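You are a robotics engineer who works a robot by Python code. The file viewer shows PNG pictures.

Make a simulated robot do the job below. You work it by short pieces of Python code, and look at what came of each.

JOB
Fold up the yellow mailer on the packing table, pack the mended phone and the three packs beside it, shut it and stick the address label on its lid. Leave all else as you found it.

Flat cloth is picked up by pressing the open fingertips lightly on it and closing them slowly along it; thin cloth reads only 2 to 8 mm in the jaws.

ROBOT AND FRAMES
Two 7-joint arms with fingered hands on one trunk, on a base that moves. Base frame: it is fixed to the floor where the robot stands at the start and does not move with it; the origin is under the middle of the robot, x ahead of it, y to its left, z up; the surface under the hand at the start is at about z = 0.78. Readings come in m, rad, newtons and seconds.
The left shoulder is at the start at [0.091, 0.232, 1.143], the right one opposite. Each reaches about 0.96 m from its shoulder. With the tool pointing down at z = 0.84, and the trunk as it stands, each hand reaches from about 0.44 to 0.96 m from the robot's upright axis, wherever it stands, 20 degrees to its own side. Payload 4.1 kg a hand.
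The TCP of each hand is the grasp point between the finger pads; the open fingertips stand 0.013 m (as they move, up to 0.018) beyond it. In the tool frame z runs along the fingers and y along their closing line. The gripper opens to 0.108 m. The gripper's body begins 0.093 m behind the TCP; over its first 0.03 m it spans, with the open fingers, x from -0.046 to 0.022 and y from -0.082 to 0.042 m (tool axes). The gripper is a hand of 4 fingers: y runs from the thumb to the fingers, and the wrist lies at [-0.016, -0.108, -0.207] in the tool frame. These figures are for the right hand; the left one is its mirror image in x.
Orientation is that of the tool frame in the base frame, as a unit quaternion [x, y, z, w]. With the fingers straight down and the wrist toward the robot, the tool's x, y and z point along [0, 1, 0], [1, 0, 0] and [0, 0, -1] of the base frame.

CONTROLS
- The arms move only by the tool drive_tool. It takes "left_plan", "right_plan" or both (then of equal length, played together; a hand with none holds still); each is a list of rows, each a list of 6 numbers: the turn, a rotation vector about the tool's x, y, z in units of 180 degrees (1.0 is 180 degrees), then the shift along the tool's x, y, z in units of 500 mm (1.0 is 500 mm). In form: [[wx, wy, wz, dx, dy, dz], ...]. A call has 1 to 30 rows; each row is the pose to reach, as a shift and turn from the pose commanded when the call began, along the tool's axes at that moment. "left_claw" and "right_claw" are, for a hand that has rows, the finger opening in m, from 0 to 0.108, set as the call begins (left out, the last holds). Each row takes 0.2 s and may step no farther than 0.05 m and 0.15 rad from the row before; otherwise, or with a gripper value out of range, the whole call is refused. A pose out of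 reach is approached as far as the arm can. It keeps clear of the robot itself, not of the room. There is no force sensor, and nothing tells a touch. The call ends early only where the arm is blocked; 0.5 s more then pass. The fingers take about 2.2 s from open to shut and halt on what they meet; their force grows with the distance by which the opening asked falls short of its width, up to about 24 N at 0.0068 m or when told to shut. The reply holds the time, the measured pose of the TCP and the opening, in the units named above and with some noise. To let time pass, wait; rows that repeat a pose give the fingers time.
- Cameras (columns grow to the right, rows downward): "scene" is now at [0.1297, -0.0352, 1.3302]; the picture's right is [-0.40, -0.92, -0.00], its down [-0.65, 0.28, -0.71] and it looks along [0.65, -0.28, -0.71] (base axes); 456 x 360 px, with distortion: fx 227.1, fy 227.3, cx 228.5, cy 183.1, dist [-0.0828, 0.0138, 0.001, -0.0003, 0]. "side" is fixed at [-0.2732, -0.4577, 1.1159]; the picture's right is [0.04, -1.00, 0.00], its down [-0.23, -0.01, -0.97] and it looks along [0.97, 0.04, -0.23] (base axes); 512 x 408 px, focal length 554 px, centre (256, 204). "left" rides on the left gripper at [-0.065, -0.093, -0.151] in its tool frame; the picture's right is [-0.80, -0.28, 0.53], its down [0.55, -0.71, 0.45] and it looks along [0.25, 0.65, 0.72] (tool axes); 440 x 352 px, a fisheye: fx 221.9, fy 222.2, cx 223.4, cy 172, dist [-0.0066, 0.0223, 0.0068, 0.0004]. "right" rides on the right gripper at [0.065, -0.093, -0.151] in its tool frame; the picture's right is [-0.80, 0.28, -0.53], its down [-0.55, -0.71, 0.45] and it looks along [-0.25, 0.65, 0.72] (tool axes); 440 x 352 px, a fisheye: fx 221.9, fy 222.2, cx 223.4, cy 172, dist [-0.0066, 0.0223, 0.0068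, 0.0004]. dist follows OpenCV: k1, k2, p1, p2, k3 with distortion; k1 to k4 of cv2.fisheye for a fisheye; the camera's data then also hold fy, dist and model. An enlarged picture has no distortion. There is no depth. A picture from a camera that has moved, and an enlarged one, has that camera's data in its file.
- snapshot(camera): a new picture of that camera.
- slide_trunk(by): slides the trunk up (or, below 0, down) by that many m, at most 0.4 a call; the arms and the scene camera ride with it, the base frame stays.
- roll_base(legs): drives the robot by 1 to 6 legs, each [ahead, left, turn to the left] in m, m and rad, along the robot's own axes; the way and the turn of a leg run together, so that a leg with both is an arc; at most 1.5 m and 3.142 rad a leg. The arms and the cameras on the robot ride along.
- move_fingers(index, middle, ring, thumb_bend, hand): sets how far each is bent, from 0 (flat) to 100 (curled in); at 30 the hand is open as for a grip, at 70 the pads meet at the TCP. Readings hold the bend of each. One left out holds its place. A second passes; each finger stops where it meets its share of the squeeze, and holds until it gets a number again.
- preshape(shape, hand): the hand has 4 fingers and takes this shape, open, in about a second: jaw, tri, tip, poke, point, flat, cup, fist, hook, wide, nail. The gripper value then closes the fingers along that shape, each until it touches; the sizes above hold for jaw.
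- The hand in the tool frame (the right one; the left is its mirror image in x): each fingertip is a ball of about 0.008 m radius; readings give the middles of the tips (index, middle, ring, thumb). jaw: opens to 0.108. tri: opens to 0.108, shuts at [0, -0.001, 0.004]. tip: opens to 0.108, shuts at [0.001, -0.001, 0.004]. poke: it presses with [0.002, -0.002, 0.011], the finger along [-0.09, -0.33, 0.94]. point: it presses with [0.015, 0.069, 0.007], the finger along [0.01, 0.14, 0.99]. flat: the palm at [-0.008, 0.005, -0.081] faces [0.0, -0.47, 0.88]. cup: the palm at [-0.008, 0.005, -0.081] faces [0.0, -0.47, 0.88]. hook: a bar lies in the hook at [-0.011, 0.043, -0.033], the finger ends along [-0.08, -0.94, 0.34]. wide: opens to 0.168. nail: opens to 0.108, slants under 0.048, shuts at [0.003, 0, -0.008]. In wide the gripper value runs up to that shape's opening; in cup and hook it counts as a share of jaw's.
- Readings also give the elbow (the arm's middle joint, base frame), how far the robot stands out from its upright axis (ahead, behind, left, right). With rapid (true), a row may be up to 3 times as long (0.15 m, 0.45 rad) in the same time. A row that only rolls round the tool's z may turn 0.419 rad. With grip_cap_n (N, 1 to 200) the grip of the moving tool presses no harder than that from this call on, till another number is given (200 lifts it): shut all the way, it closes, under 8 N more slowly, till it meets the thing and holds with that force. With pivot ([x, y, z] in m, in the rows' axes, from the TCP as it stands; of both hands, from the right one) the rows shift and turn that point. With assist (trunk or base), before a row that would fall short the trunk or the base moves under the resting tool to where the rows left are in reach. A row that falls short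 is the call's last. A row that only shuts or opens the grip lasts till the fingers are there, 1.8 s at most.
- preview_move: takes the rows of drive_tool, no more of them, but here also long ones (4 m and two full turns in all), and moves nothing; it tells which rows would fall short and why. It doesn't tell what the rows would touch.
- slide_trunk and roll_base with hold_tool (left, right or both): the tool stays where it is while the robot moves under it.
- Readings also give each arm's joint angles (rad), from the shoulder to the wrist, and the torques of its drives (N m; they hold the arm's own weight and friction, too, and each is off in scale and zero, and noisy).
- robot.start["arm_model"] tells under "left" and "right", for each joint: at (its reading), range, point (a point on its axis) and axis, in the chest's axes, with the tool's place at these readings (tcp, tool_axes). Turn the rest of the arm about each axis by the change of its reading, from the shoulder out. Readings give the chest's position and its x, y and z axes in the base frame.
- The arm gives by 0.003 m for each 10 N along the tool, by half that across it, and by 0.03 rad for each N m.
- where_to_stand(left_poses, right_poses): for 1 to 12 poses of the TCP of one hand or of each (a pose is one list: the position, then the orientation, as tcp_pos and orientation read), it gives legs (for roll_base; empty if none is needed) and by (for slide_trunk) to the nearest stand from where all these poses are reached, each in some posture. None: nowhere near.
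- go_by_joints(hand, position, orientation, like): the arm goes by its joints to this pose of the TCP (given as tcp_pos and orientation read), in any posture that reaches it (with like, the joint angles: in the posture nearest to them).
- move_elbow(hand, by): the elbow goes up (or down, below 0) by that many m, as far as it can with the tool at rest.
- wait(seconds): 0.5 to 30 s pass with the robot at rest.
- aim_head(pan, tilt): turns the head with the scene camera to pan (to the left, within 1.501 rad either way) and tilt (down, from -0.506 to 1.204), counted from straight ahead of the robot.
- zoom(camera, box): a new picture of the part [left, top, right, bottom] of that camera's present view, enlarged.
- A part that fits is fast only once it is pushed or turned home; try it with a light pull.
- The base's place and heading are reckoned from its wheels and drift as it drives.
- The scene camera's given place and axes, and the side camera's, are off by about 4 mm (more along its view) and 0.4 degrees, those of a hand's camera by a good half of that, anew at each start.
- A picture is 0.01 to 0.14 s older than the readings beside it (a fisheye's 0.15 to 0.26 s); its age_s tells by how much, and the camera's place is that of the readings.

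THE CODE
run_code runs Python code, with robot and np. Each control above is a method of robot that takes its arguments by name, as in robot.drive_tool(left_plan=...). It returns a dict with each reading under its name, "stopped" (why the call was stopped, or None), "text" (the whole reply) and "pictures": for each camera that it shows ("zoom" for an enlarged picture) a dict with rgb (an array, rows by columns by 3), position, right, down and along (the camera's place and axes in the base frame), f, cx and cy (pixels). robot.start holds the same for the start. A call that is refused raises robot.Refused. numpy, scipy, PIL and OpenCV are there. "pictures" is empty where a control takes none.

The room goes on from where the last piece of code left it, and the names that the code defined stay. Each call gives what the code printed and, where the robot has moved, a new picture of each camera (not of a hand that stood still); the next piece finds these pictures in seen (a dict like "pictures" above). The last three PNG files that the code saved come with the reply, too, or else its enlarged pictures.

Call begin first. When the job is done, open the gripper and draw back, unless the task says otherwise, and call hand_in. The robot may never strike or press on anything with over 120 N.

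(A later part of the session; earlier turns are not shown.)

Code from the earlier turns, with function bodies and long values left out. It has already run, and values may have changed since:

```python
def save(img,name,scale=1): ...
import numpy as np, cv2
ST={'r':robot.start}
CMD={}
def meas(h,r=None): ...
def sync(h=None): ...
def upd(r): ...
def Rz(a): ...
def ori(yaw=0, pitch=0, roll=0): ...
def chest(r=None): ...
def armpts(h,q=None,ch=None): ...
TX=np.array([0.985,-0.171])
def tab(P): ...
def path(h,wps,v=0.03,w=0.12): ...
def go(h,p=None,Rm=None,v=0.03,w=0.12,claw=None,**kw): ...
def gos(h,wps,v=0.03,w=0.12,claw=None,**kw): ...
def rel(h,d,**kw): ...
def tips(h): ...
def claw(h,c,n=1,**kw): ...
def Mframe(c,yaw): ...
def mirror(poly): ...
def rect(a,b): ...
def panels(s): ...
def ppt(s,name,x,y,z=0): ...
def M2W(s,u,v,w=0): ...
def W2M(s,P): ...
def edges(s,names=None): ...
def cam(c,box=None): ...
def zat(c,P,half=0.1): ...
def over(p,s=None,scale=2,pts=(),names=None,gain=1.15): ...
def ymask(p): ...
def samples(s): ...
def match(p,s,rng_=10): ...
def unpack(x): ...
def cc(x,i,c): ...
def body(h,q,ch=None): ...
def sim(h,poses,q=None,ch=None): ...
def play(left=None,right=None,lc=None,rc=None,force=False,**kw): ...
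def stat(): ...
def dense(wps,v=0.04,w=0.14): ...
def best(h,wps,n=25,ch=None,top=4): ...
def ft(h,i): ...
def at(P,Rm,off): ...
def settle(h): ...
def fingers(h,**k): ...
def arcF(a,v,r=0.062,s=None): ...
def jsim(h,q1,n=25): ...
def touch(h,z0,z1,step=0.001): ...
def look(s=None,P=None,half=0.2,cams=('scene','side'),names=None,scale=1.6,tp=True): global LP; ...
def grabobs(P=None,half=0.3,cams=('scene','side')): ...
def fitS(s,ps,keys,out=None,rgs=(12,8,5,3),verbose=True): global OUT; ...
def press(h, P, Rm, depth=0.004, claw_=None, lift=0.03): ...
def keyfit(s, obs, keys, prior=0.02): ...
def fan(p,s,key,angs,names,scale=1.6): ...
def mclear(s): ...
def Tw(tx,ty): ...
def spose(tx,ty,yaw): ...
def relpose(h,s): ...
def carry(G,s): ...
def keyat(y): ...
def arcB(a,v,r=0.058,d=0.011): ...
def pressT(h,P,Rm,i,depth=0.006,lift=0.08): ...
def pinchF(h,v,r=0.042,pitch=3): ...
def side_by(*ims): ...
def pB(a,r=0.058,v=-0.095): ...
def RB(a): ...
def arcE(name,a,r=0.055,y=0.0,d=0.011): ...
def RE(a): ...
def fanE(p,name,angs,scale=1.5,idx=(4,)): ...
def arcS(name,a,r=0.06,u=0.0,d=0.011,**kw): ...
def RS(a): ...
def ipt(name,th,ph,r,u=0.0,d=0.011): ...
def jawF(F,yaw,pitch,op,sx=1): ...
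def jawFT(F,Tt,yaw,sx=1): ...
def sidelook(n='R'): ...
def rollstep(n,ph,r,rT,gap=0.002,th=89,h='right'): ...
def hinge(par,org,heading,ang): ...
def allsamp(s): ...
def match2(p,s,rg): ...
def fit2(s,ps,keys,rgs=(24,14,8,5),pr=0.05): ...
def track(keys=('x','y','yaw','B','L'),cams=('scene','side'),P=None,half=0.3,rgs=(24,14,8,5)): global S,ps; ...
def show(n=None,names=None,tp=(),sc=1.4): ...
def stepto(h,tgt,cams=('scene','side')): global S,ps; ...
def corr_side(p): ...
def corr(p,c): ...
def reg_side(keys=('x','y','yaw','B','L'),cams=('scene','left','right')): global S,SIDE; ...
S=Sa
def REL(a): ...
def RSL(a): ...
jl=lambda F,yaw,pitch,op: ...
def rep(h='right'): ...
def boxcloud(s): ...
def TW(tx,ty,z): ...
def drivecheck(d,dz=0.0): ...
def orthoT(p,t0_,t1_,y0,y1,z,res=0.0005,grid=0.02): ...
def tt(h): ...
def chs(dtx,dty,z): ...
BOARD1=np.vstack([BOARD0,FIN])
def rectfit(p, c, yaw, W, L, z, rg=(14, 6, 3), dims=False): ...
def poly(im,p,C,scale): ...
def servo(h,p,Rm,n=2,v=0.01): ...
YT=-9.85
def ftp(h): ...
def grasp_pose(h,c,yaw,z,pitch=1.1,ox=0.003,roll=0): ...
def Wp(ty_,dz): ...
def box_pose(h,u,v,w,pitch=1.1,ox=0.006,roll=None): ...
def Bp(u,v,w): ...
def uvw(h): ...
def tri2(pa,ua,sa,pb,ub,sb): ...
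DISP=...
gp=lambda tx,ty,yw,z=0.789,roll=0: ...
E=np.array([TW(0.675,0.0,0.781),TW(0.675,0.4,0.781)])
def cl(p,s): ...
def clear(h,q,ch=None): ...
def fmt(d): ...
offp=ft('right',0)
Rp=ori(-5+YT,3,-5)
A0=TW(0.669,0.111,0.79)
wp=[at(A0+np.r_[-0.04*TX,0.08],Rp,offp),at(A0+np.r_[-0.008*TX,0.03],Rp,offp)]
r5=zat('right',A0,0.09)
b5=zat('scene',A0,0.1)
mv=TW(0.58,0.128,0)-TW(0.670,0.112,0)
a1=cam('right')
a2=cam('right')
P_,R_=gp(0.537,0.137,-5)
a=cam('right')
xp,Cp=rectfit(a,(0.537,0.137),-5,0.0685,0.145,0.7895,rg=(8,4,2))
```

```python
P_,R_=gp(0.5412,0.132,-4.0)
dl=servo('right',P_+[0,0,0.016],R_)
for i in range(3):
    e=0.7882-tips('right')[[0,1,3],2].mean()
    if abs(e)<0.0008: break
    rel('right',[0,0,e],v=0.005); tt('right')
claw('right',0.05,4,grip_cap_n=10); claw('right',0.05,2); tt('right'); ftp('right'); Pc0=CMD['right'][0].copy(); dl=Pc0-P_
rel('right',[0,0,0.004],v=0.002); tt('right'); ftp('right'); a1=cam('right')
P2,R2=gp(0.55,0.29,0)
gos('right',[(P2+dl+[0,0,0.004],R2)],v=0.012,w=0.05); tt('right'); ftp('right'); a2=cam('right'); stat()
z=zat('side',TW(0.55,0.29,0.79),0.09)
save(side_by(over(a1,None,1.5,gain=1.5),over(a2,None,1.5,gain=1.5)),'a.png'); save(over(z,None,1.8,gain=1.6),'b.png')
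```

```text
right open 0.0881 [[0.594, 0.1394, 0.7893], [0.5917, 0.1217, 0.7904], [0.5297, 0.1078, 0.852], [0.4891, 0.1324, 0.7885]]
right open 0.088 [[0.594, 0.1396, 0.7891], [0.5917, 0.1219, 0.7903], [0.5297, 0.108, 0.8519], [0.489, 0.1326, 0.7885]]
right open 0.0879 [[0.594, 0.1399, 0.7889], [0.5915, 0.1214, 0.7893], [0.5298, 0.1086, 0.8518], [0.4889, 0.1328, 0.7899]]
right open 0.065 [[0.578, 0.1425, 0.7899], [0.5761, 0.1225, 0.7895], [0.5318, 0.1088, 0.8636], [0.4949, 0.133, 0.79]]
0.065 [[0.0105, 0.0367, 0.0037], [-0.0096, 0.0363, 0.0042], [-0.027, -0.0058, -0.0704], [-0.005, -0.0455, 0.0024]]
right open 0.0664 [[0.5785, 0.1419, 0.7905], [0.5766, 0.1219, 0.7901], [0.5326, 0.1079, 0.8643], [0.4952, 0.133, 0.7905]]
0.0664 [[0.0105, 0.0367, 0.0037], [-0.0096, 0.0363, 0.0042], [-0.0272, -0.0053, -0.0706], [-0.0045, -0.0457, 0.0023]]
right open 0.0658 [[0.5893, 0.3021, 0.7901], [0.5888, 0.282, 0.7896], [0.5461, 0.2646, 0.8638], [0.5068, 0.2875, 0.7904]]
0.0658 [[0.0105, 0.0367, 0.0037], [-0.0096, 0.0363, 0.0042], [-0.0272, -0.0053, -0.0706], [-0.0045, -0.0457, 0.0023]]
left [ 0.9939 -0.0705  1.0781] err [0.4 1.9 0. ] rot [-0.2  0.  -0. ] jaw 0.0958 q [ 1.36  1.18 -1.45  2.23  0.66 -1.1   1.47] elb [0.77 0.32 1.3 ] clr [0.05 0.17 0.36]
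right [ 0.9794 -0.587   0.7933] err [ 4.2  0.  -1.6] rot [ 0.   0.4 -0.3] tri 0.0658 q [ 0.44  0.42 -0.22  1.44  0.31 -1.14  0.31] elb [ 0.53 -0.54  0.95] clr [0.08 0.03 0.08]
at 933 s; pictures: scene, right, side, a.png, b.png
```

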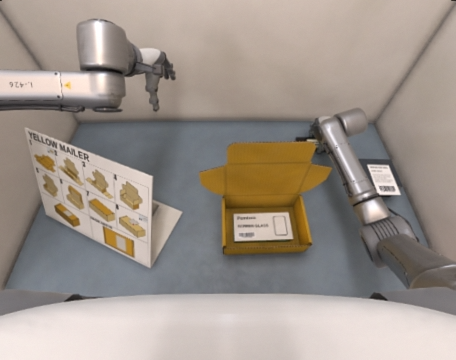

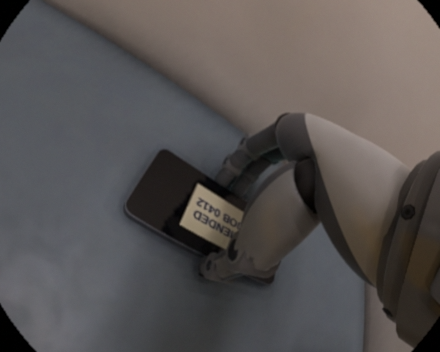

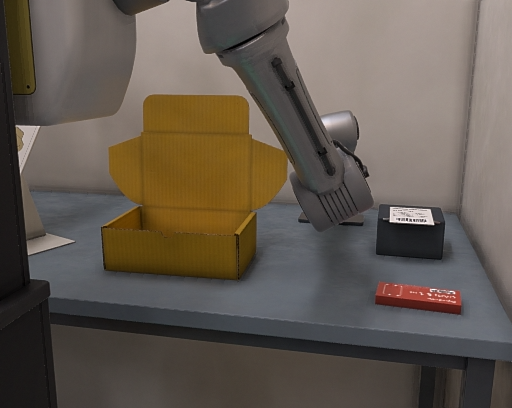

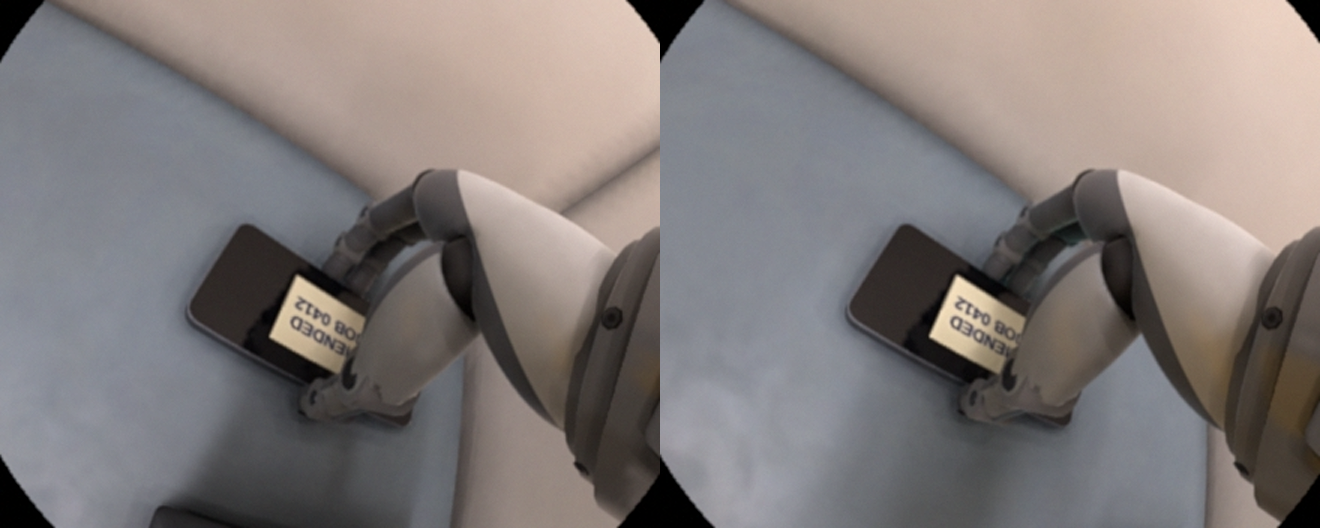

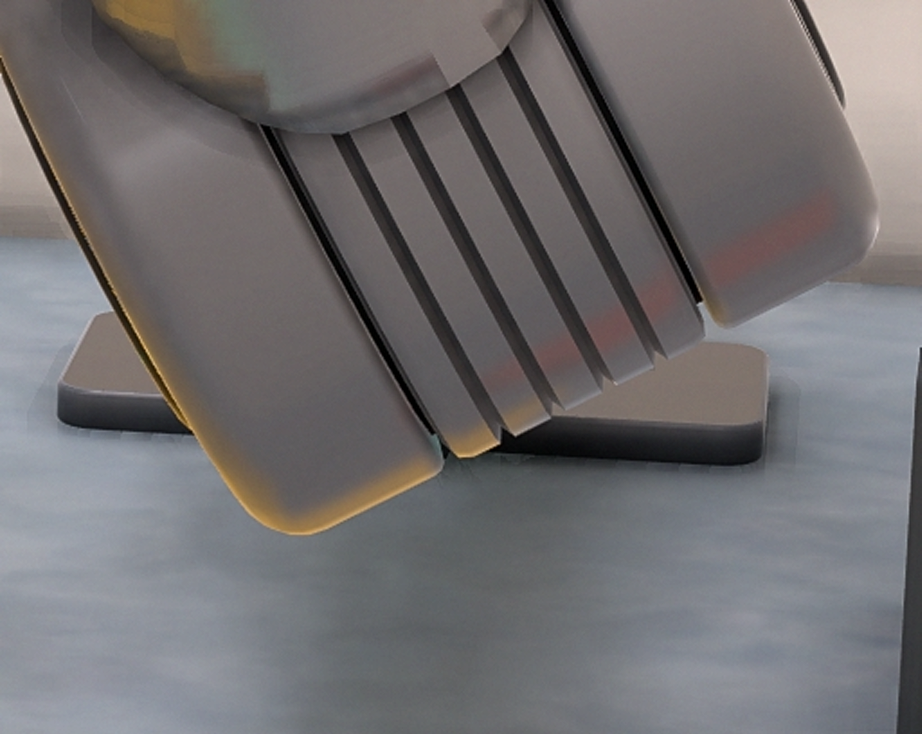

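```python
upd(robot.move_elbow(hand='right',by=0.08)); sync('right'); stat()
rel('right',[0,0,0.007],v=0.002); tt('right'); ftp('right'); a1=zat('right',CMD['right'][0],0.1); z1=zat('side',TW(0.55,0.29,0.79),0.09)
for i in range(4):
    rel('right',[0.012,0.012,0.0],v=0.02); rel('right',[-0.012,-0.012,0.0],v=0.02); ftp('right')
a2=zat('right',CMD['right'][0],0.1); z2=zat('side',TW(0.55,0.29,0.79),0.09)
save(side_by(over(a1,None,1.5,gain=1.5),over(a2,None,1.5,gain=1.5)),'a.png'); save(side_by(over(z1,None,1.4,gain=1.6),over(z2,None,1.4,gain=1.6)),'b.png')
```

```text
left [ 0.9947 -0.0717  1.0757] err [ 1.2  0.7 -2.4] rot [0. 0. 0.] jaw 0.0958 q [ 1.36  1.18 -1.45  2.23  0.67 -1.11  1.47] elb [0.77 0.32 1.3 ] clr [0.05 0.17 0.36]
right [ 0.9792 -0.5875  0.7933] err [0. 0. 0.] rot [0. 0. 0.] tri 0.0649 q [ 0.55  0.77 -0.74  1.49  0.5  -0.95  0.76] elb [ 0.52 -0.64  1.03] clr [0.08 0.07 0.07]
right open 0.0669 [[0.588, 0.3015, 0.795], [0.5875, 0.2814, 0.7945], [0.5448, 0.2642, 0.8688], [0.5056, 0.287, 0.7953]]
0.0669 [[0.0105, 0.0367, 0.0037], [-0.0096, 0.0363, 0.0042], [-0.0272, -0.0053, -0.0706], [-0.0045, -0.0457, 0.0023]]
0.0654 [[0.0105, 0.0367, 0.0037], [-0.0096, 0.0363, 0.0042], [-0.0272, -0.0053, -0.0706], [-0.0045, -0.0457, 0.0023]]
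0.0646 [[0.0105, 0.0367, 0.0037], [-0.0096, 0.0363, 0.0042], [-0.0272, -0.0053, -0.0706], [-0.0045, -0.0457, 0.0023]]
0.0646 [[0.0105, 0.0367, 0.0037], [-0.0096, 0.0363, 0.0042], [-0.0272, -0.0053, -0.0706], [-0.0045, -0.0457, 0.0023]]
0.0649 [[0.0105, 0.0367, 0.0037], [-0.0096, 0.0363, 0.0042], [-0.0272, -0.0053, -0.0706], [-0.0045, -0.0457, 0.0023]]
at 942 s; pictures: scene, right, side, a.png, b.png
```

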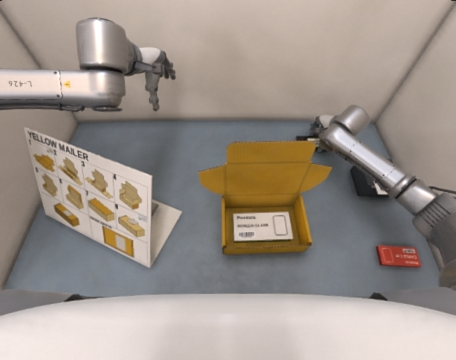

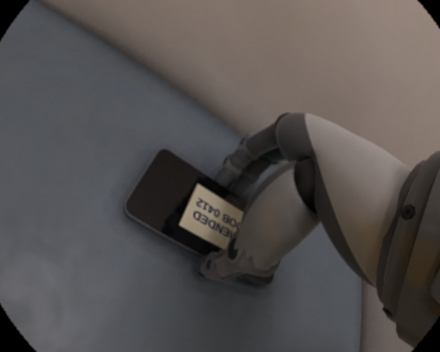

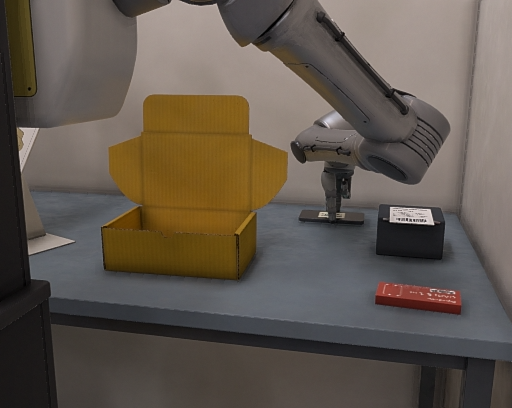

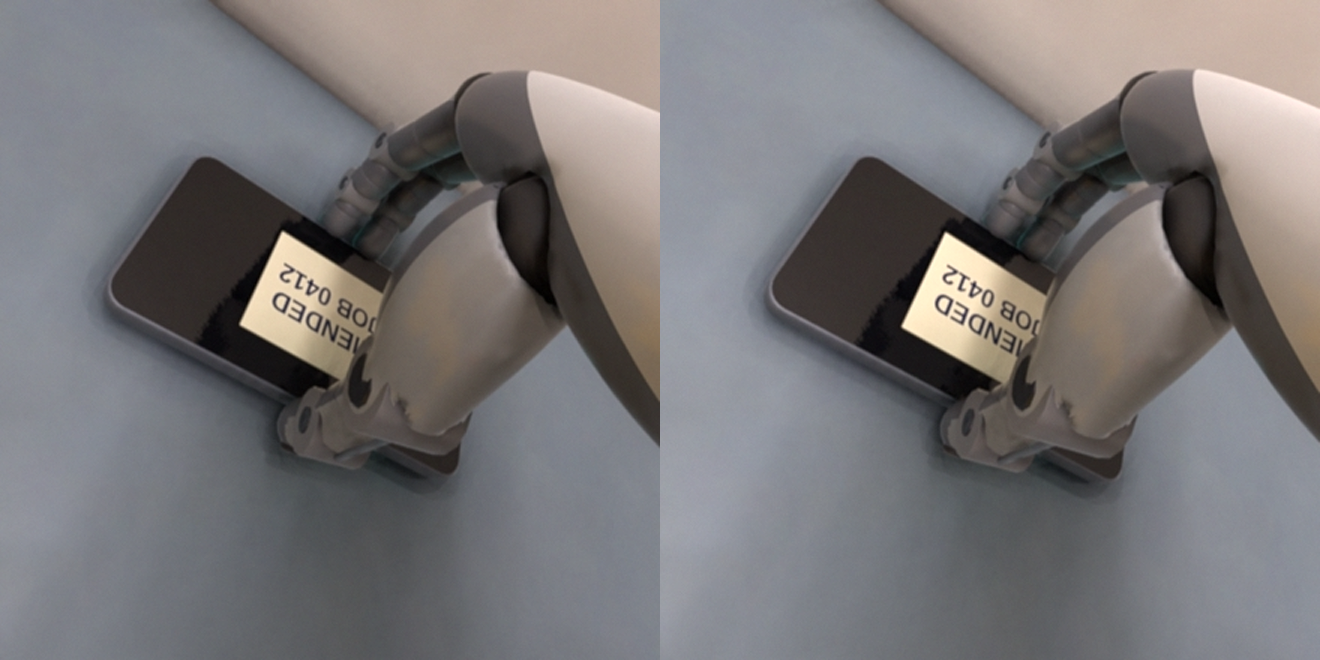

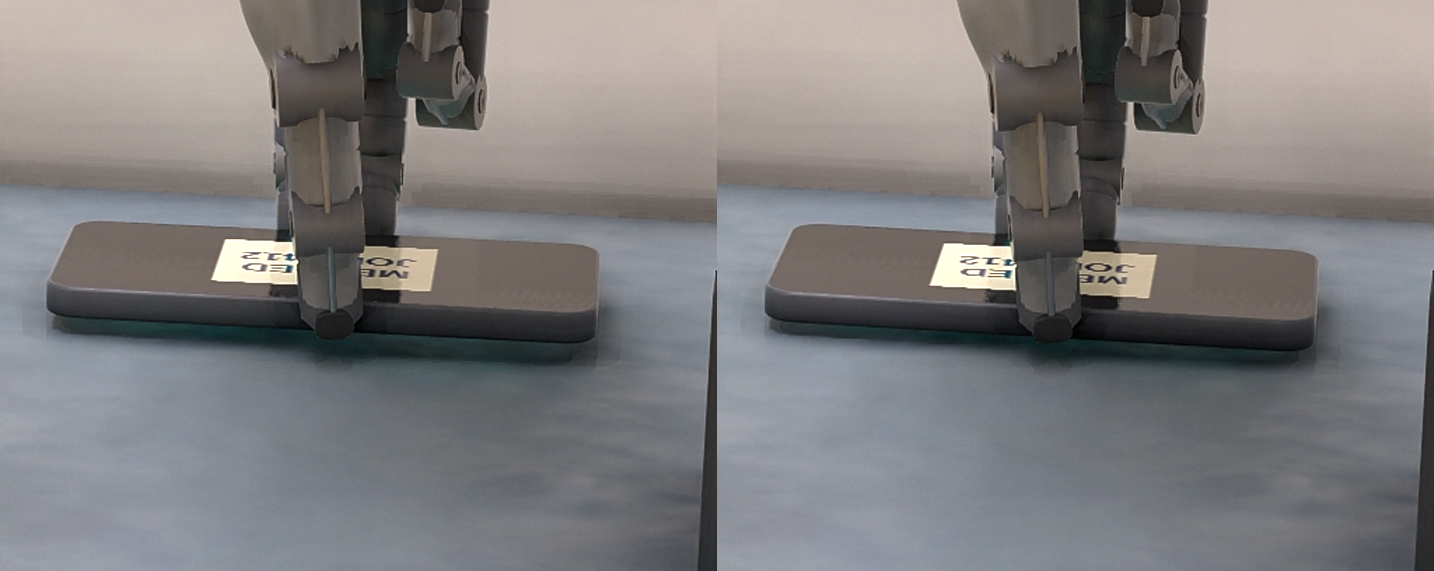

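```python
rel('right',[0,0,-0.005],v=0.002); tt('right')
mp,mR=meas('right'); cP=tips('right'); cP=(cP[0]+cP[1])/4+cP[3]/2; offph=mR.T@(cP-mp); offph[0]=-0.003; print(offph)
zc=CMD['right'][0][2]-mp[2]
def php(tx,ty,yw,z=0.7905,roll=0): return at(TW(tx,ty,z+zc),ori(yw+YT,1.1,roll),offph)
c0,C0=chest()
for hd in (40,30):
    q=None
    for a_,b_ in zip([CMD['right'],php(0.52,0.297,hd),php(0.42,0.297,hd),php(0.32,0.297,hd)],[php(0.52,0.297,hd),php(0.42,0.297,hd),php(0.32,0.297,hd),php(0.2,0.297,hd)]):
        d=sim('right',dense([a_,b_]),q); q=d['q']; print(hd,fmt(d),armpts('right',q)[3].round(2))
        if abs(tab(b_[0])[0]-0.52)<0.02:
            print('   by base',min(clear('right',q,chs(-s_,0,c0[2]))[1] for s_ in np.linspace(0,0.33,15)))
```

```text
right open 0.0643 [[0.5873, 0.3016, 0.7895], [0.5868, 0.2815, 0.789], [0.5439, 0.2644, 0.8632], [0.5049, 0.2871, 0.7896]]
[-0.003  -0.0046  0.0031]
40 err 0.000 lim 0.998 wall 0.056 board 0.070 table 0.075 q6min 0.71 q [ 0.66  0.95 -0.89  1.49  1.27 -0.71 -0.19] [ 0.53 -0.68  1.09]
   by base 0.018763173707376853
40 err 0.000 lim 0.669 wall 0.007 board 0.042 table 0.076 q6min 0.66 q [ 0.44  1.11 -0.85  1.84  1.04 -0.66  0.05] [ 0.44 -0.71  1.09]
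40 err 0.000 lim 0.411 wall -0.022 board 0.036 table 0.076 q6min 0.62 q [ 0.17  1.23 -0.77  2.1   0.81 -0.62  0.23] [ 0.36 -0.73  1.11]
40 err 0.000 lim 0.197 wall -0.035 board 0.018 table 0.076 q6min 0.55 q [-0.23  1.31 -0.63  2.32  0.51 -0.55  0.36] [ 0.26 -0.73  1.13]
30 err 0.000 lim 0.970 wall 0.057 board 0.070 table 0.075 q6min 0.72 q [ 0.61  0.93 -0.85  1.54  1.02 -0.72  0.12] [ 0.52 -0.68  1.07]
   by base 0.022594821234880533
30 err 0.000 lim 0.640 wall 0.013 board 0.023 table 0.076 q6min 0.72 q [ 0.37  1.07 -0.79  1.87  0.81 -0.72  0.32] [ 0.43 -0.71  1.07]
30 err 0.000 lim 0.392 wall -0.013 board 0.023 table 0.076 q6min 0.71 q [ 0.1   1.16 -0.7   2.12  0.61 -0.71  0.46] [ 0.35 -0.72  1.08]
30 err 0.000 lim 0.184 wall -0.024 board 0.022 table 0.076 q6min 0.65 q [-0.29  1.23 -0.58  2.33  0.34 -0.65  0.57] [ 0.24 -0.71  1.11]
at 943 s; pictures: scene, right, side
```

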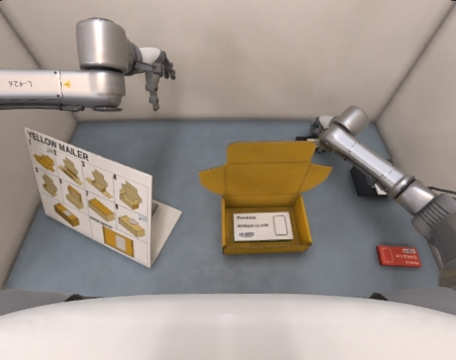

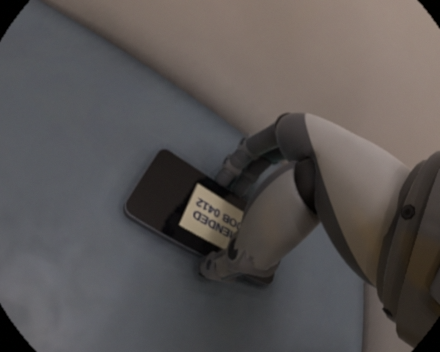

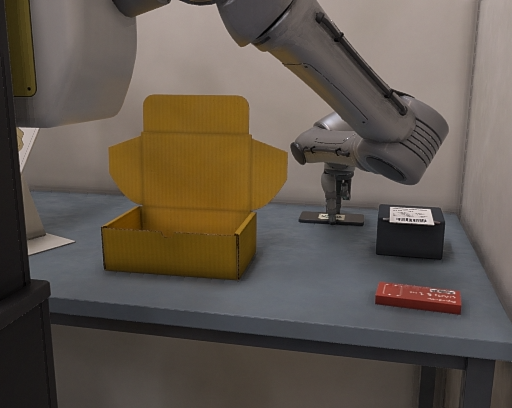

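```python
go('left',TW(0.52,0.76,1.20),v=0.03)
gos('right',[php(0.52,0.29,40)],v=0.01,w=0.05); tt('right'); stat()
print(drivecheck(np.array([-0.33,0.0])))
upd(robot.roll_base(legs=[[-0.14,0,0]])); sync(); tt('right'); ftp('right'); stat()
```

```text
right open 0.0557 [[0.5408, 0.3228, 0.7961], [0.5514, 0.3093, 0.7976], [0.5321, 0.2699, 0.8711], [0.4929, 0.2672, 0.7968]]
left [ 1.0283 -0.1203  1.197 ] err [ 1.1  0.  -3. ] rot [0. 0. 0.] jaw 0.0958 q [ 1.61  1.09 -1.36  2.06  1.   -1.18  1.32] elb [0.78 0.27 1.36] clr [0.1  0.25 0.46]
right [ 0.9483 -0.5783  0.8005] err [-0.9  0.1  4.1] rot [-0.1 -0.4 -0.3] tri 0.0557 q [ 0.65  0.97 -0.89  1.51  1.26 -0.7  -0.18] elb [ 0.53 -0.69  1.09] clr [0.05 0.08 0.08]
[[ 0.097  0.205  0.456]
 [-0.006  0.042  0.081]]
right open 0.0555 [[0.4001, 0.326, 0.795], [0.4123, 0.312, 0.7955], [0.3936, 0.2728, 0.8693], [0.3527, 0.2682, 0.7954]]
0.0555 [[0.0097, 0.0327, 0.0041], [-0.0088, 0.033, 0.0037], [-0.0272, -0.0053, -0.0706], [-0.0039, -0.0408, 0.0025]]
left [ 0.8898 -0.096   1.197 ] err [0. 0. 0.] rot [0. 0. 0.] jaw 0.0958 q [ 1.61  1.09 -1.36  2.06  1.   -1.18  1.32] elb [0.65 0.3  1.36] clr [0.09 0.24 0.47]
right [ 0.8117 -0.5521  0.7986] err [0. 0. 0.] rot [0. 0. 0.] tri 0.0555 q [ 0.66  0.97 -0.89  1.51  1.27 -0.71 -0.19] elb [ 0.39 -0.66  1.09] clr [0.05 0.05 0.08]
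at 950 s; pictures: scene, right, left, side
```

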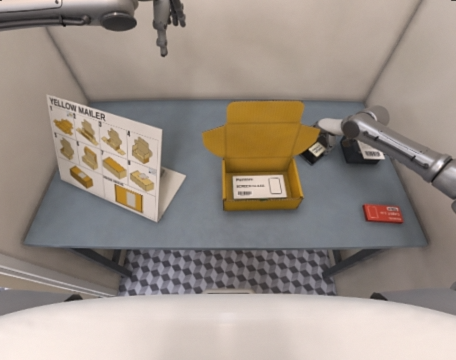

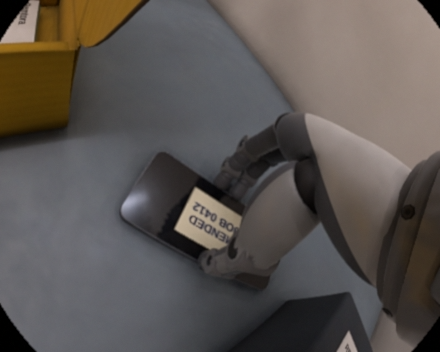

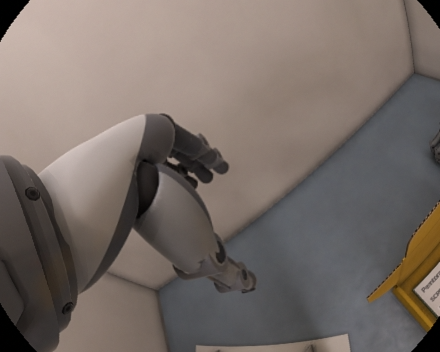

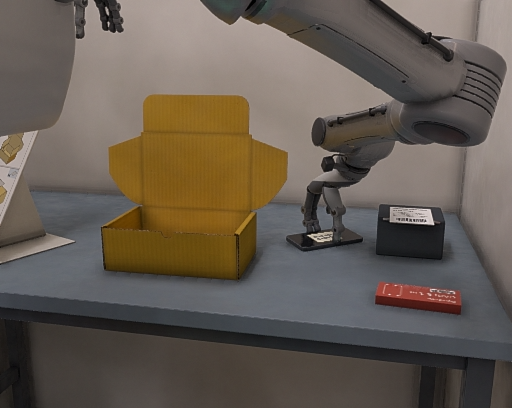

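```python
def tips_to(h,z,n=3,v=0.004,idx=(0,1,3)):
    for i in range(n):
        e=z-tips(h)[list(idx),2].mean()
        if abs(e)<0.0009: break
        rel(h,[0,0,e],v=v)
claw('right',0.086,3); tips_to('right',0.7905,n=2); claw('right',0.05,4,grip_cap_n=6); tt('right')
upd(robot.roll_base(legs=[[-0.20,0,0]])); sync(); tt('right'); ftp('right'); stat()
c0,C0=chest(); print(c0,tab(c0))
```

```text
right open 0.0693 [[0.4017, 0.327, 0.7905], [0.413, 0.311, 0.7908], [0.3932, 0.2719, 0.8631], [0.3479, 0.2606, 0.7895]]
right open 0.0677 [[0.1976, 0.3232, 0.7905], [0.2099, 0.3084, 0.7905], [0.1918, 0.2717, 0.8646], [0.145, 0.2579, 0.7894]]
0.0677 [[0.0094, 0.033, 0.0035], [-0.0099, 0.0328, 0.0035], [-0.0264, -0.0034, -0.0712], [-0.0065, -0.0494, 0.0031]]
left [ 0.6905 -0.0624  1.1968] err [0. 0. 0.] rot [0. 0. 0.] jaw 0.0958 q [ 1.61  1.09 -1.36  2.07  1.   -1.18  1.32] elb [0.45 0.33 1.36] clr [0.1  0.22 0.48]
right [ 0.6113 -0.5201  0.7934] err [0. 0. 0.] rot [0. 0. 0.] tri 0.0677 q [ 0.66  0.96 -0.89  1.5   1.27 -0.7  -0.2 ] elb [ 0.19 -0.62  1.09] clr [0.05 0.08 0.08]
[-0.0052 -0.0657  1.249 ] [-0.5065  0.6369]
at 958 s; pictures: scene, right, left, side
```

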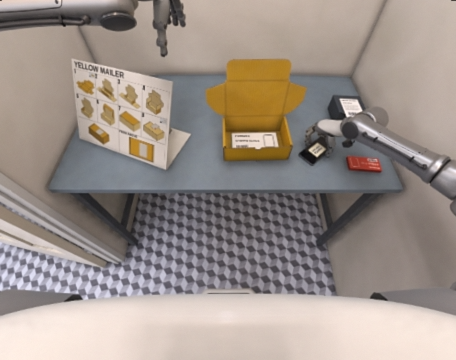

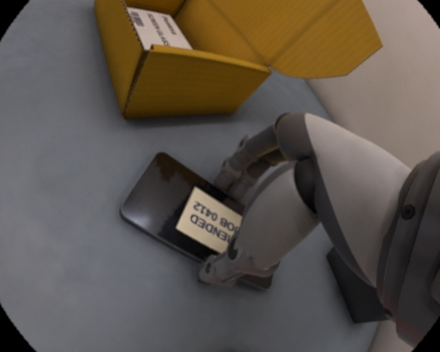

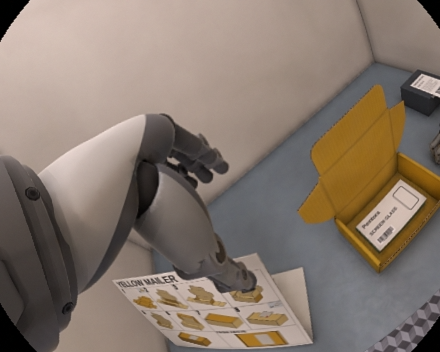

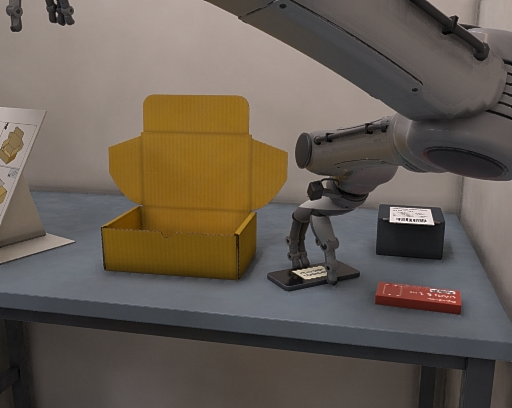

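```python
claw('right',0.088,2); rel('right',[0,0,0.004],v=0.004)
upd(robot.move_elbow(hand='right',by=-0.12)); sync('right'); stat()
upd(robot.aim_head(pan=-0.15,tilt=0.8)); 
reg_side(); track(('x','y','yaw')); BOARD=np.vstack([BOARD1,boxcloud(S),DISP])
b3=zat('scene',TW(0.13,0.2,0.79),0.16); xr,Cr=rectfit(b3,(0.107,0.128),-5.5,0.056,0.119,0.795,rg=(5,3,2))
a=cam('right'); xp,Cp=rectfit(a,(0.175,0.287),40,0.0685,0.145,0.7895,rg=(8,4,2))
save(side_by(poly(poly(over(b3,None,1.5),b3,Cp,1.5),b3,Cr,1.5),poly(over(a,None,1.53,gain=1.5),a,Cp,1.53)),'a.png')
```

```text
left [ 0.6914 -0.061   1.1961] err [ 0.9  1.4 -0.7] rot [0. 0. 0.] jaw 0.0958 q [ 1.61  1.09 -1.36  2.07  1.   -1.18  1.32] elb [0.45 0.33 1.36] clr [0.1  0.22 0.48]
right [ 0.6118 -0.5183  0.7969] err [0. 0. 0.] rot [0. 0. 0.] tri 0.0903 q [ 0.45  0.56 -0.18  1.46  0.93 -1.2  -0.49] elb [ 0.18 -0.53  0.97] clr [0.15 0.08 0.08]
[173, 174, 98] med px 0.55 {'x': 0.6764, 'y': -0.2933, 'yaw': -8.7, 'B': 86.5, 'L': -0.7} tab [0.204 0.529]
[133] med px 0.36 {'x': 0.6797, 'y': -0.293, 'yaw': -9.1} tab [0.207 0.53 ]
side shift at box [-0.0033 -0.0003  0.3813]
[179, 132] med px 0.39 {'x': 0.677, 'y': -0.2932, 'yaw': -8.6} tab [0.204 0.529]
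rect [ 0.1053  0.1275 -5.8843  0.056   0.119 ] med mm 0.39
rect [ 0.1738  0.2917 40.3959  0.0685  0.145 ] med mm 0.39
at 963 s; pictures: scene, right, side, a.png
```

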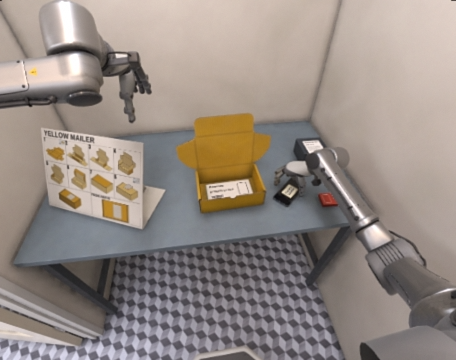

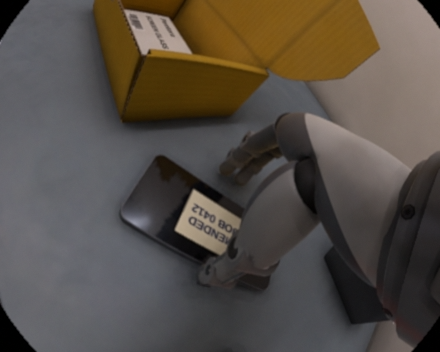

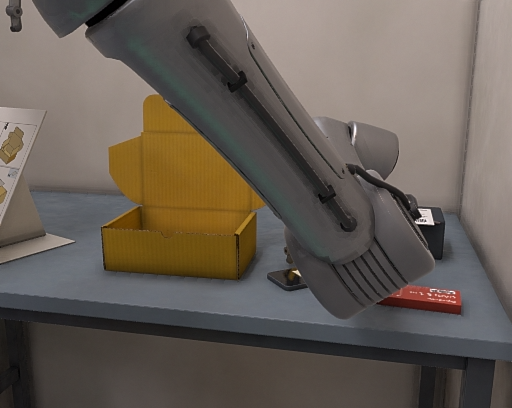

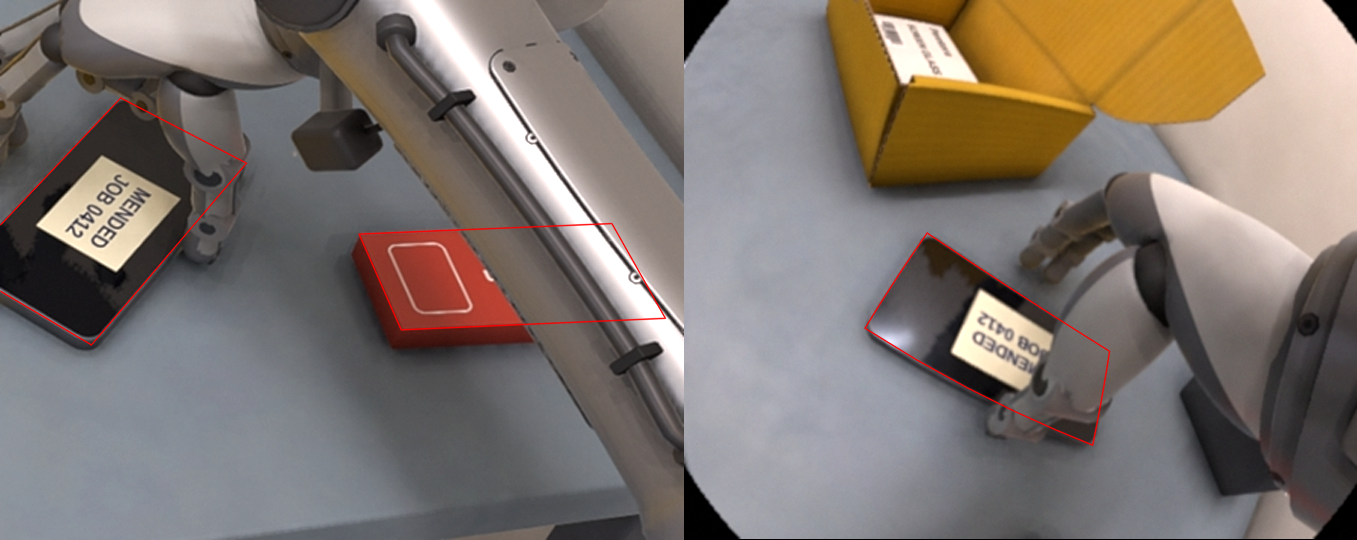

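```python
P_,R_=gp(xp[0],xp[1],xp[2])
dl=servo('right',P_+[0,0,0.003],R_,n=1); tips_to('right',0.7895,n=2); claw('right',0.05,4,grip_cap_n=6); tt('right'); dl=CMD['right'][0]-P_
ax=Rz(xr[2])[:2,1]; cph=xr[:2]+ax*(0.0595+0.074+0.010); print(cph)
wp=[gp(0.145,0.295,18),gp(cph[0],cph[1]+0.012,xr[2]),gp(cph[0],cph[1],xr[2])]
print(fmt(sim('right',path('right',wp))))
for P2,R2 in wp:
    go('right',P2+dl,R2,v=0.01,w=0.05); tt('right'); dl[2]+=np.clip(0.7897-tips('right')[[0,1,3],2].mean(),-0.003,0.003)
claw('right',0.086,3); stat()
a=cam('right'); xp,Cp=rectfit(a,cph,xr[2],0.0685,0.145,0.7895,rg=(8,4,2))
save(poly(poly(over(a,None,2,gain=1.5),a,Cp,2),a,Cr,2),'a.png')
```

```text
right open 0.0681 [[0.1987, 0.3287, 0.7897], [0.21, 0.3147, 0.7914], [0.1854, 0.271, 0.8642], [0.1438, 0.2647, 0.7901]]
[0.12   0.2703]
err 0.000 lim 0.730 wall 0.149 board 0.085 table 0.072 q6min 1.18 q [ 0.23  0.35 -0.09  1.73  0.19 -1.27  0.31]
right open 0.0681 [[0.1793, 0.3211, 0.7906], [0.1851, 0.3032, 0.792], [0.1471, 0.2719, 0.8646], [0.1049, 0.282, 0.7905]]
right open 0.068 [[0.1626, 0.2918, 0.79], [0.1607, 0.273, 0.7914], [0.1132, 0.2598, 0.8641], [0.0787, 0.2859, 0.7898]]
right open 0.068 [[0.162, 0.2818, 0.7896], [0.16, 0.2631, 0.791], [0.1125, 0.2499, 0.8637], [0.0781, 0.2762, 0.7894]]
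left [ 0.6909 -0.0619  1.1975] err [0.4 0.5 0.7] rot [0. 0. 0.] jaw 0.0958 q [ 1.61  1.09 -1.36  2.06  1.   -1.18  1.32] elb [0.45 0.33 1.36] clr [0.1  0.22 0.48]
right [ 0.5504 -0.5307  0.7919] err [-0.7 -0.5  1.3] rot [-0.2  0.1  0. ] tri 0.0885 q [ 0.23  0.34 -0.09  1.74  0.18 -1.28  0.31] elb [ 0.12 -0.45  0.9 ] clr [0.21 0.12 0.07]
rect [ 0.123   0.2743 -4.8857  0.0685  0.145 ] med mm 0.40
at 973 s; pictures: scene, right, side, a.png
```

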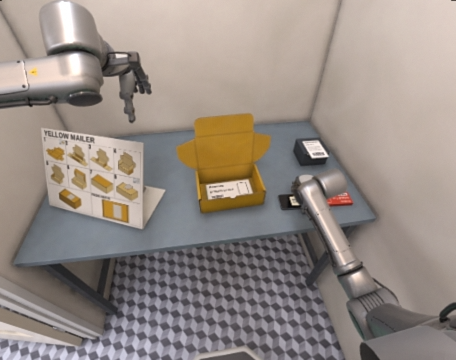

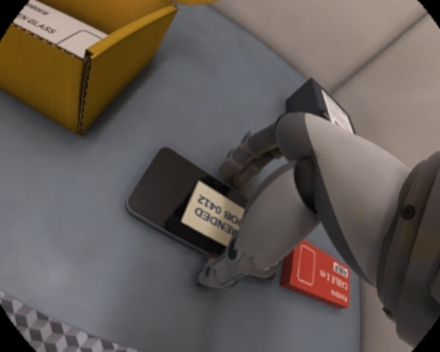

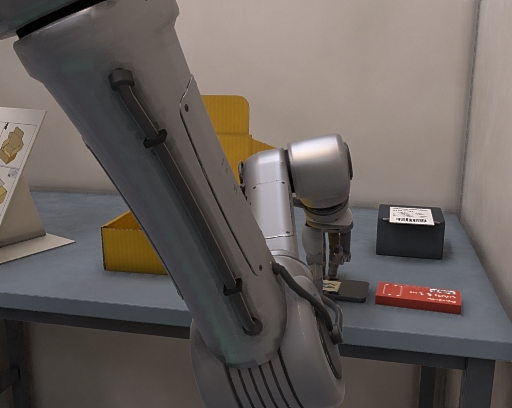

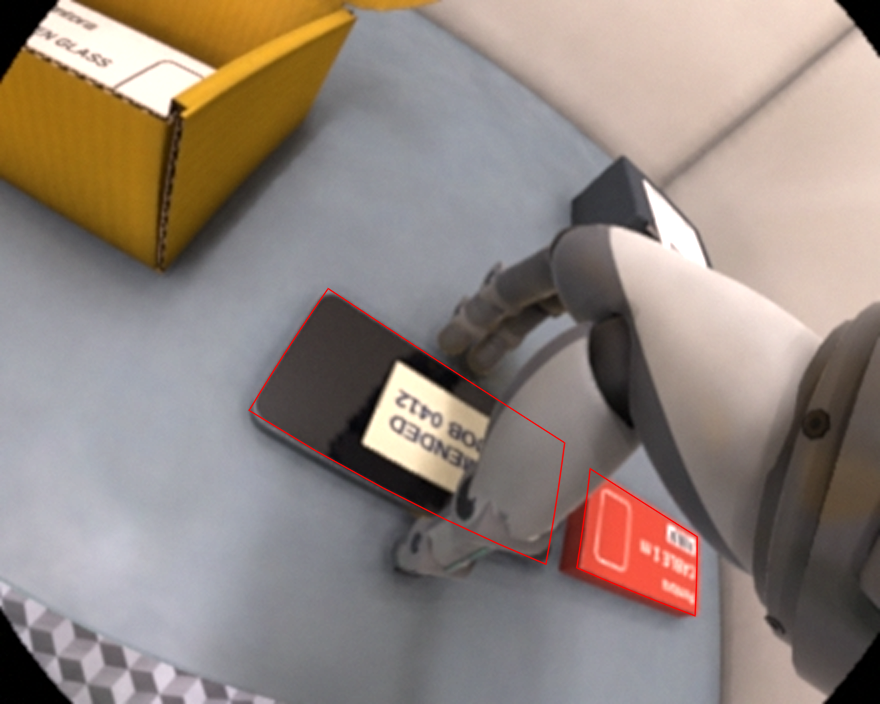

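```python
P_,R_=grasp_pose('right',xp[:2]+[-0.0008,0],xp[2],0.789,roll=1.5,ox=0.002)
dl=servo('right',P_+[0,0,0.003],R_,n=1); tips_to('right',0.7885,n=2); rel('right',[0,0,-0.0015],v=0.002); tt('right')
claw('right',0.05,4,grip_cap_n=10); tt('right'); ftp('right'); m0=meas('right')[0]; dl=CMD['right'][0]-m0; print(dl); dl[2]=max(dl[2],-0.001)
P2,R2=grasp_pose('right',xr[:2],xr[2],0.789,roll=1.5,ox=0.002); sh=P2-P_; sh[2]=0
go('right',m0+dl+[0,0,0.008],v=0.004); go('right',m0+dl+sh*0.03+[0,0,0.021],v=0.006); tt('right')
if ST['r']['right_opening']>0.062:
    gos('right',[(m0+dl+sh+[0,0,0.021],R2),(m0+dl+sh+[0,0,0.0145],R2)],v=0.016); tt('right'); ftp('right')
a=cam('right'); save(poly(over(a,None,2,gain=1.5),a,Cr,2),'a.png'); stat()
```

```text
right open 0.0852 [[0.1725, 0.2813, 0.7887], [0.1734, 0.2623, 0.7897], [0.1106, 0.2488, 0.8516], [0.0708, 0.2749, 0.7877]]
right open 0.067 [[0.1624, 0.2821, 0.7884], [0.1626, 0.2631, 0.7883], [0.1114, 0.2487, 0.8561], [0.0804, 0.2762, 0.7895]]
0.067 [[0.0089, 0.0396, 0.0048], [-0.01, 0.0414, 0.0046], [-0.0272, -0.0076, -0.0642], [-0.0039, -0.0416, 0.0025]]
[-0.0005  0.0016 -0.0027]
right open 0.0669 [[0.1612, 0.2805, 0.8083], [0.1595, 0.2609, 0.8086], [0.1125, 0.2459, 0.8824], [0.0789, 0.2731, 0.809]]
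right open 0.0666 [[0.1456, 0.1363, 0.8042], [0.1437, 0.1168, 0.8044], [0.0959, 0.1023, 0.8777], [0.0632, 0.1301, 0.8041]]
0.0666 [[0.0104, 0.0398, 0.0047], [-0.0092, 0.0398, 0.004], [-0.0266, -0.0046, -0.0708], [-0.0039, -0.0416, 0.0025]]
left [ 0.6915 -0.0615  1.1965] err [ 1.   0.9 -0.3] rot [0. 0. 0.] jaw 0.0958 q [ 1.61  1.09 -1.36  2.06  1.   -1.18  1.32] elb [0.45 0.33 1.36] clr [0.1  0.22 0.48]
right [ 0.5106 -0.67    0.8077] err [ 0.2 -1.5  1.6] rot [-0.2 -0.2  0.2] tri 0.0666 q [ 0.2   0.55  0.1   1.65  0.49 -1.21  0.12] elb [ 0.09 -0.53  0.94] clr [0.07 0.14 0.09]
at 983 s; pictures: scene, right, side, a.png
```

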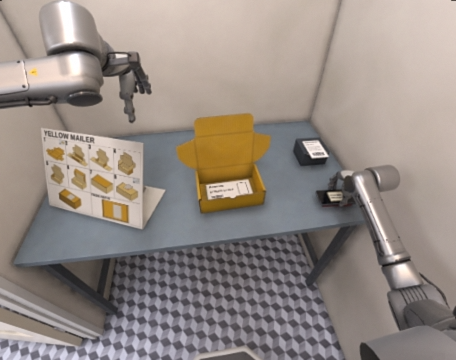

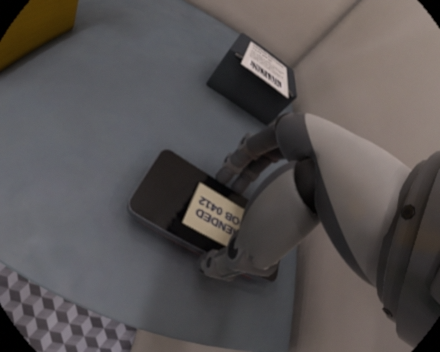

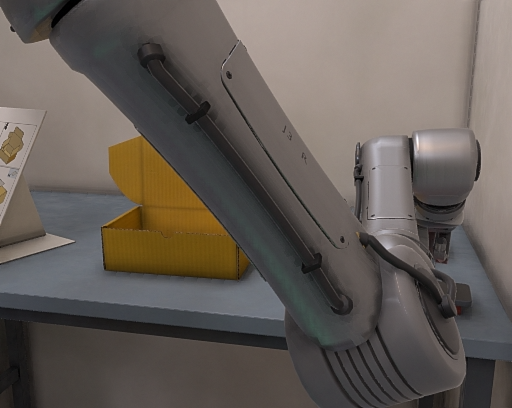

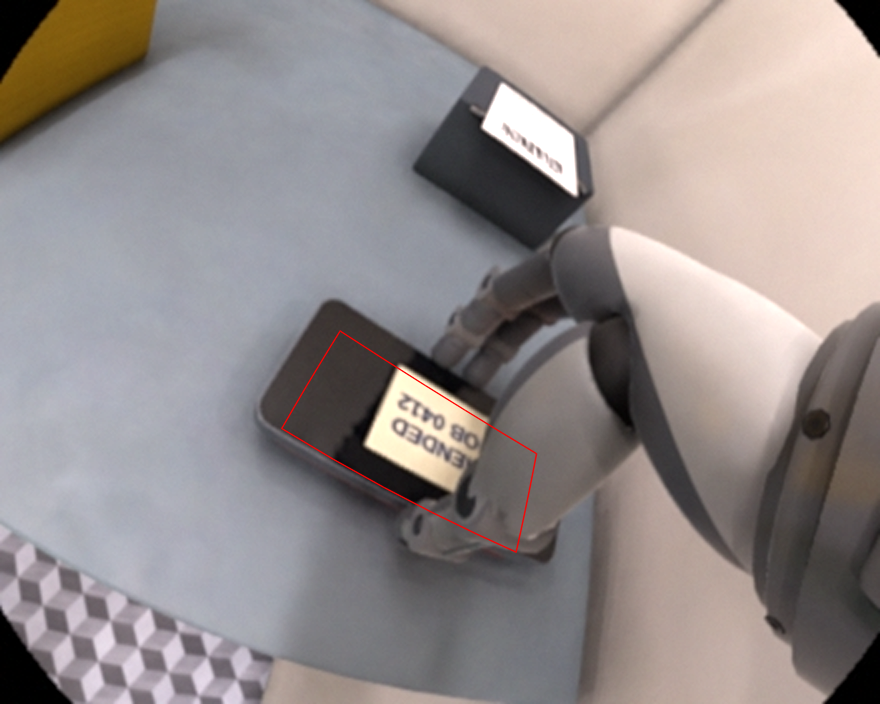

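```python
rel('right',[0,0,-0.0015],v=0.002); claw('right',0.09,3); rel('right',[0,0,0.05],v=0.012)
upd(robot.preshape(shape='jaw',hand='right')); sync('right'); claw('right',0.09,2)
a=cam('right'); xp,Cp=rectfit(a,xr[:2],xr[2],0.0685,0.145,0.8035,rg=(8,4,2))
P_,R_=grasp_pose('right',xp[:2]+[-0.0008,0],xp[2],0.7955,roll=7,ox=0.006)
print(fmt(sim('right',path('right',[(P_,R_)]))))
dl=servo('right',P_+[0,0,0.022],R_); tips_to('right',0.7955,idx=(0,1,2,3),v=0.006); tt('right')
claw('right',0.05,4,grip_cap_n=16); claw('right',0.05,2); tt('right'); ftp('right')
rel('right',[0,0,0.008],v=0.003); tt('right'); a1=zat('right',CMD['right'][0],0.1)
for i in range(4):
    rel('right',[0.008,0.008,0.002],v=0.02); rel('right',[-0.008,-0.008,-0.002],v=0.02); ftp('right')
a2=zat('right',CMD['right'][0],0.1); b5=zat('scene',CMD['right'][0],0.1)
save(side_by(over(a1,None,1.5,gain=1.5),over(a2,None,1.5,gain=1.5)),'a.png'); save(over(b5,None,1.6),'b.png'); stat()
```

```text
rect [ 0.1088  0.1268 -5.4612  0.0685  0.145 ] med mm 0.25
err 0.000 lim 0.751 wall 0.049 board 0.127 table 0.077 q6min 1.19 q [ 0.21  0.54  0.14  1.59  0.6  -1.19  0.08]
right open 0.0921 [[0.162, 0.1373, 0.7954], [0.1609, 0.1181, 0.7939], [0.1594, 0.1009, 0.7956], [0.0558, 0.133, 0.7941]]
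right open 0.0648 [[0.1489, 0.1399, 0.7953], [0.1471, 0.1195, 0.7934], [0.1466, 0.1025, 0.7949], [0.0662, 0.1337, 0.7943]]
0.0648 [[0.01, 0.0388, 0.0047], [-0.0105, 0.0391, 0.0041], [-0.0272, 0.0404, 0.0006], [-0.0044, -0.0428, 0.0028]]
right open 0.0649 [[0.1482, 0.1388, 0.8043], [0.1465, 0.1184, 0.8024], [0.146, 0.1014, 0.8039], [0.0658, 0.132, 0.8033]]
0.0649 [[0.01, 0.0388, 0.0047], [-0.0105, 0.0391, 0.0041], [-0.0272, 0.0404, 0.0006], [-0.005, -0.0425, 0.0027]]
0.0645 [[0.01, 0.0388, 0.0047], [-0.0105, 0.0391, 0.0041], [-0.0272, 0.0404, 0.0006], [-0.0038, -0.0418, 0.0027]]
0.0646 [[0.01, 0.0388, 0.0047], [-0.0105, 0.0391, 0.0041], [-0.0272, 0.0404, 0.0006], [-0.0038, -0.0418, 0.0027]]
0.0645 [[0.01, 0.0388, 0.0047], [-0.0105, 0.0391, 0.0041], [-0.0272, 0.0404, 0.0006], [-0.0038, -0.0418, 0.0027]]
left [ 0.6901 -0.0628  1.1983] err [-0.4 -0.4  1.5] rot [0. 0. 0.] jaw 0.0958 q [ 1.61  1.09 -1.36  2.06  1.   -1.18  1.32] elb [0.45 0.33 1.36] clr [0.1  0.22 0.48]
right [ 0.5157 -0.666   0.8065] err [-0.4  1.4 -0.2] rot [-0.2  0.4 -0.3] jaw 0.0645 q [ 0.21  0.55  0.14  1.62  0.59 -1.22  0.1 ] elb [ 0.09 -0.53  0.94] clr [0.05 0.13 0.09]
at 1003 s; pictures: scene, right, side, a.png, b.png
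```

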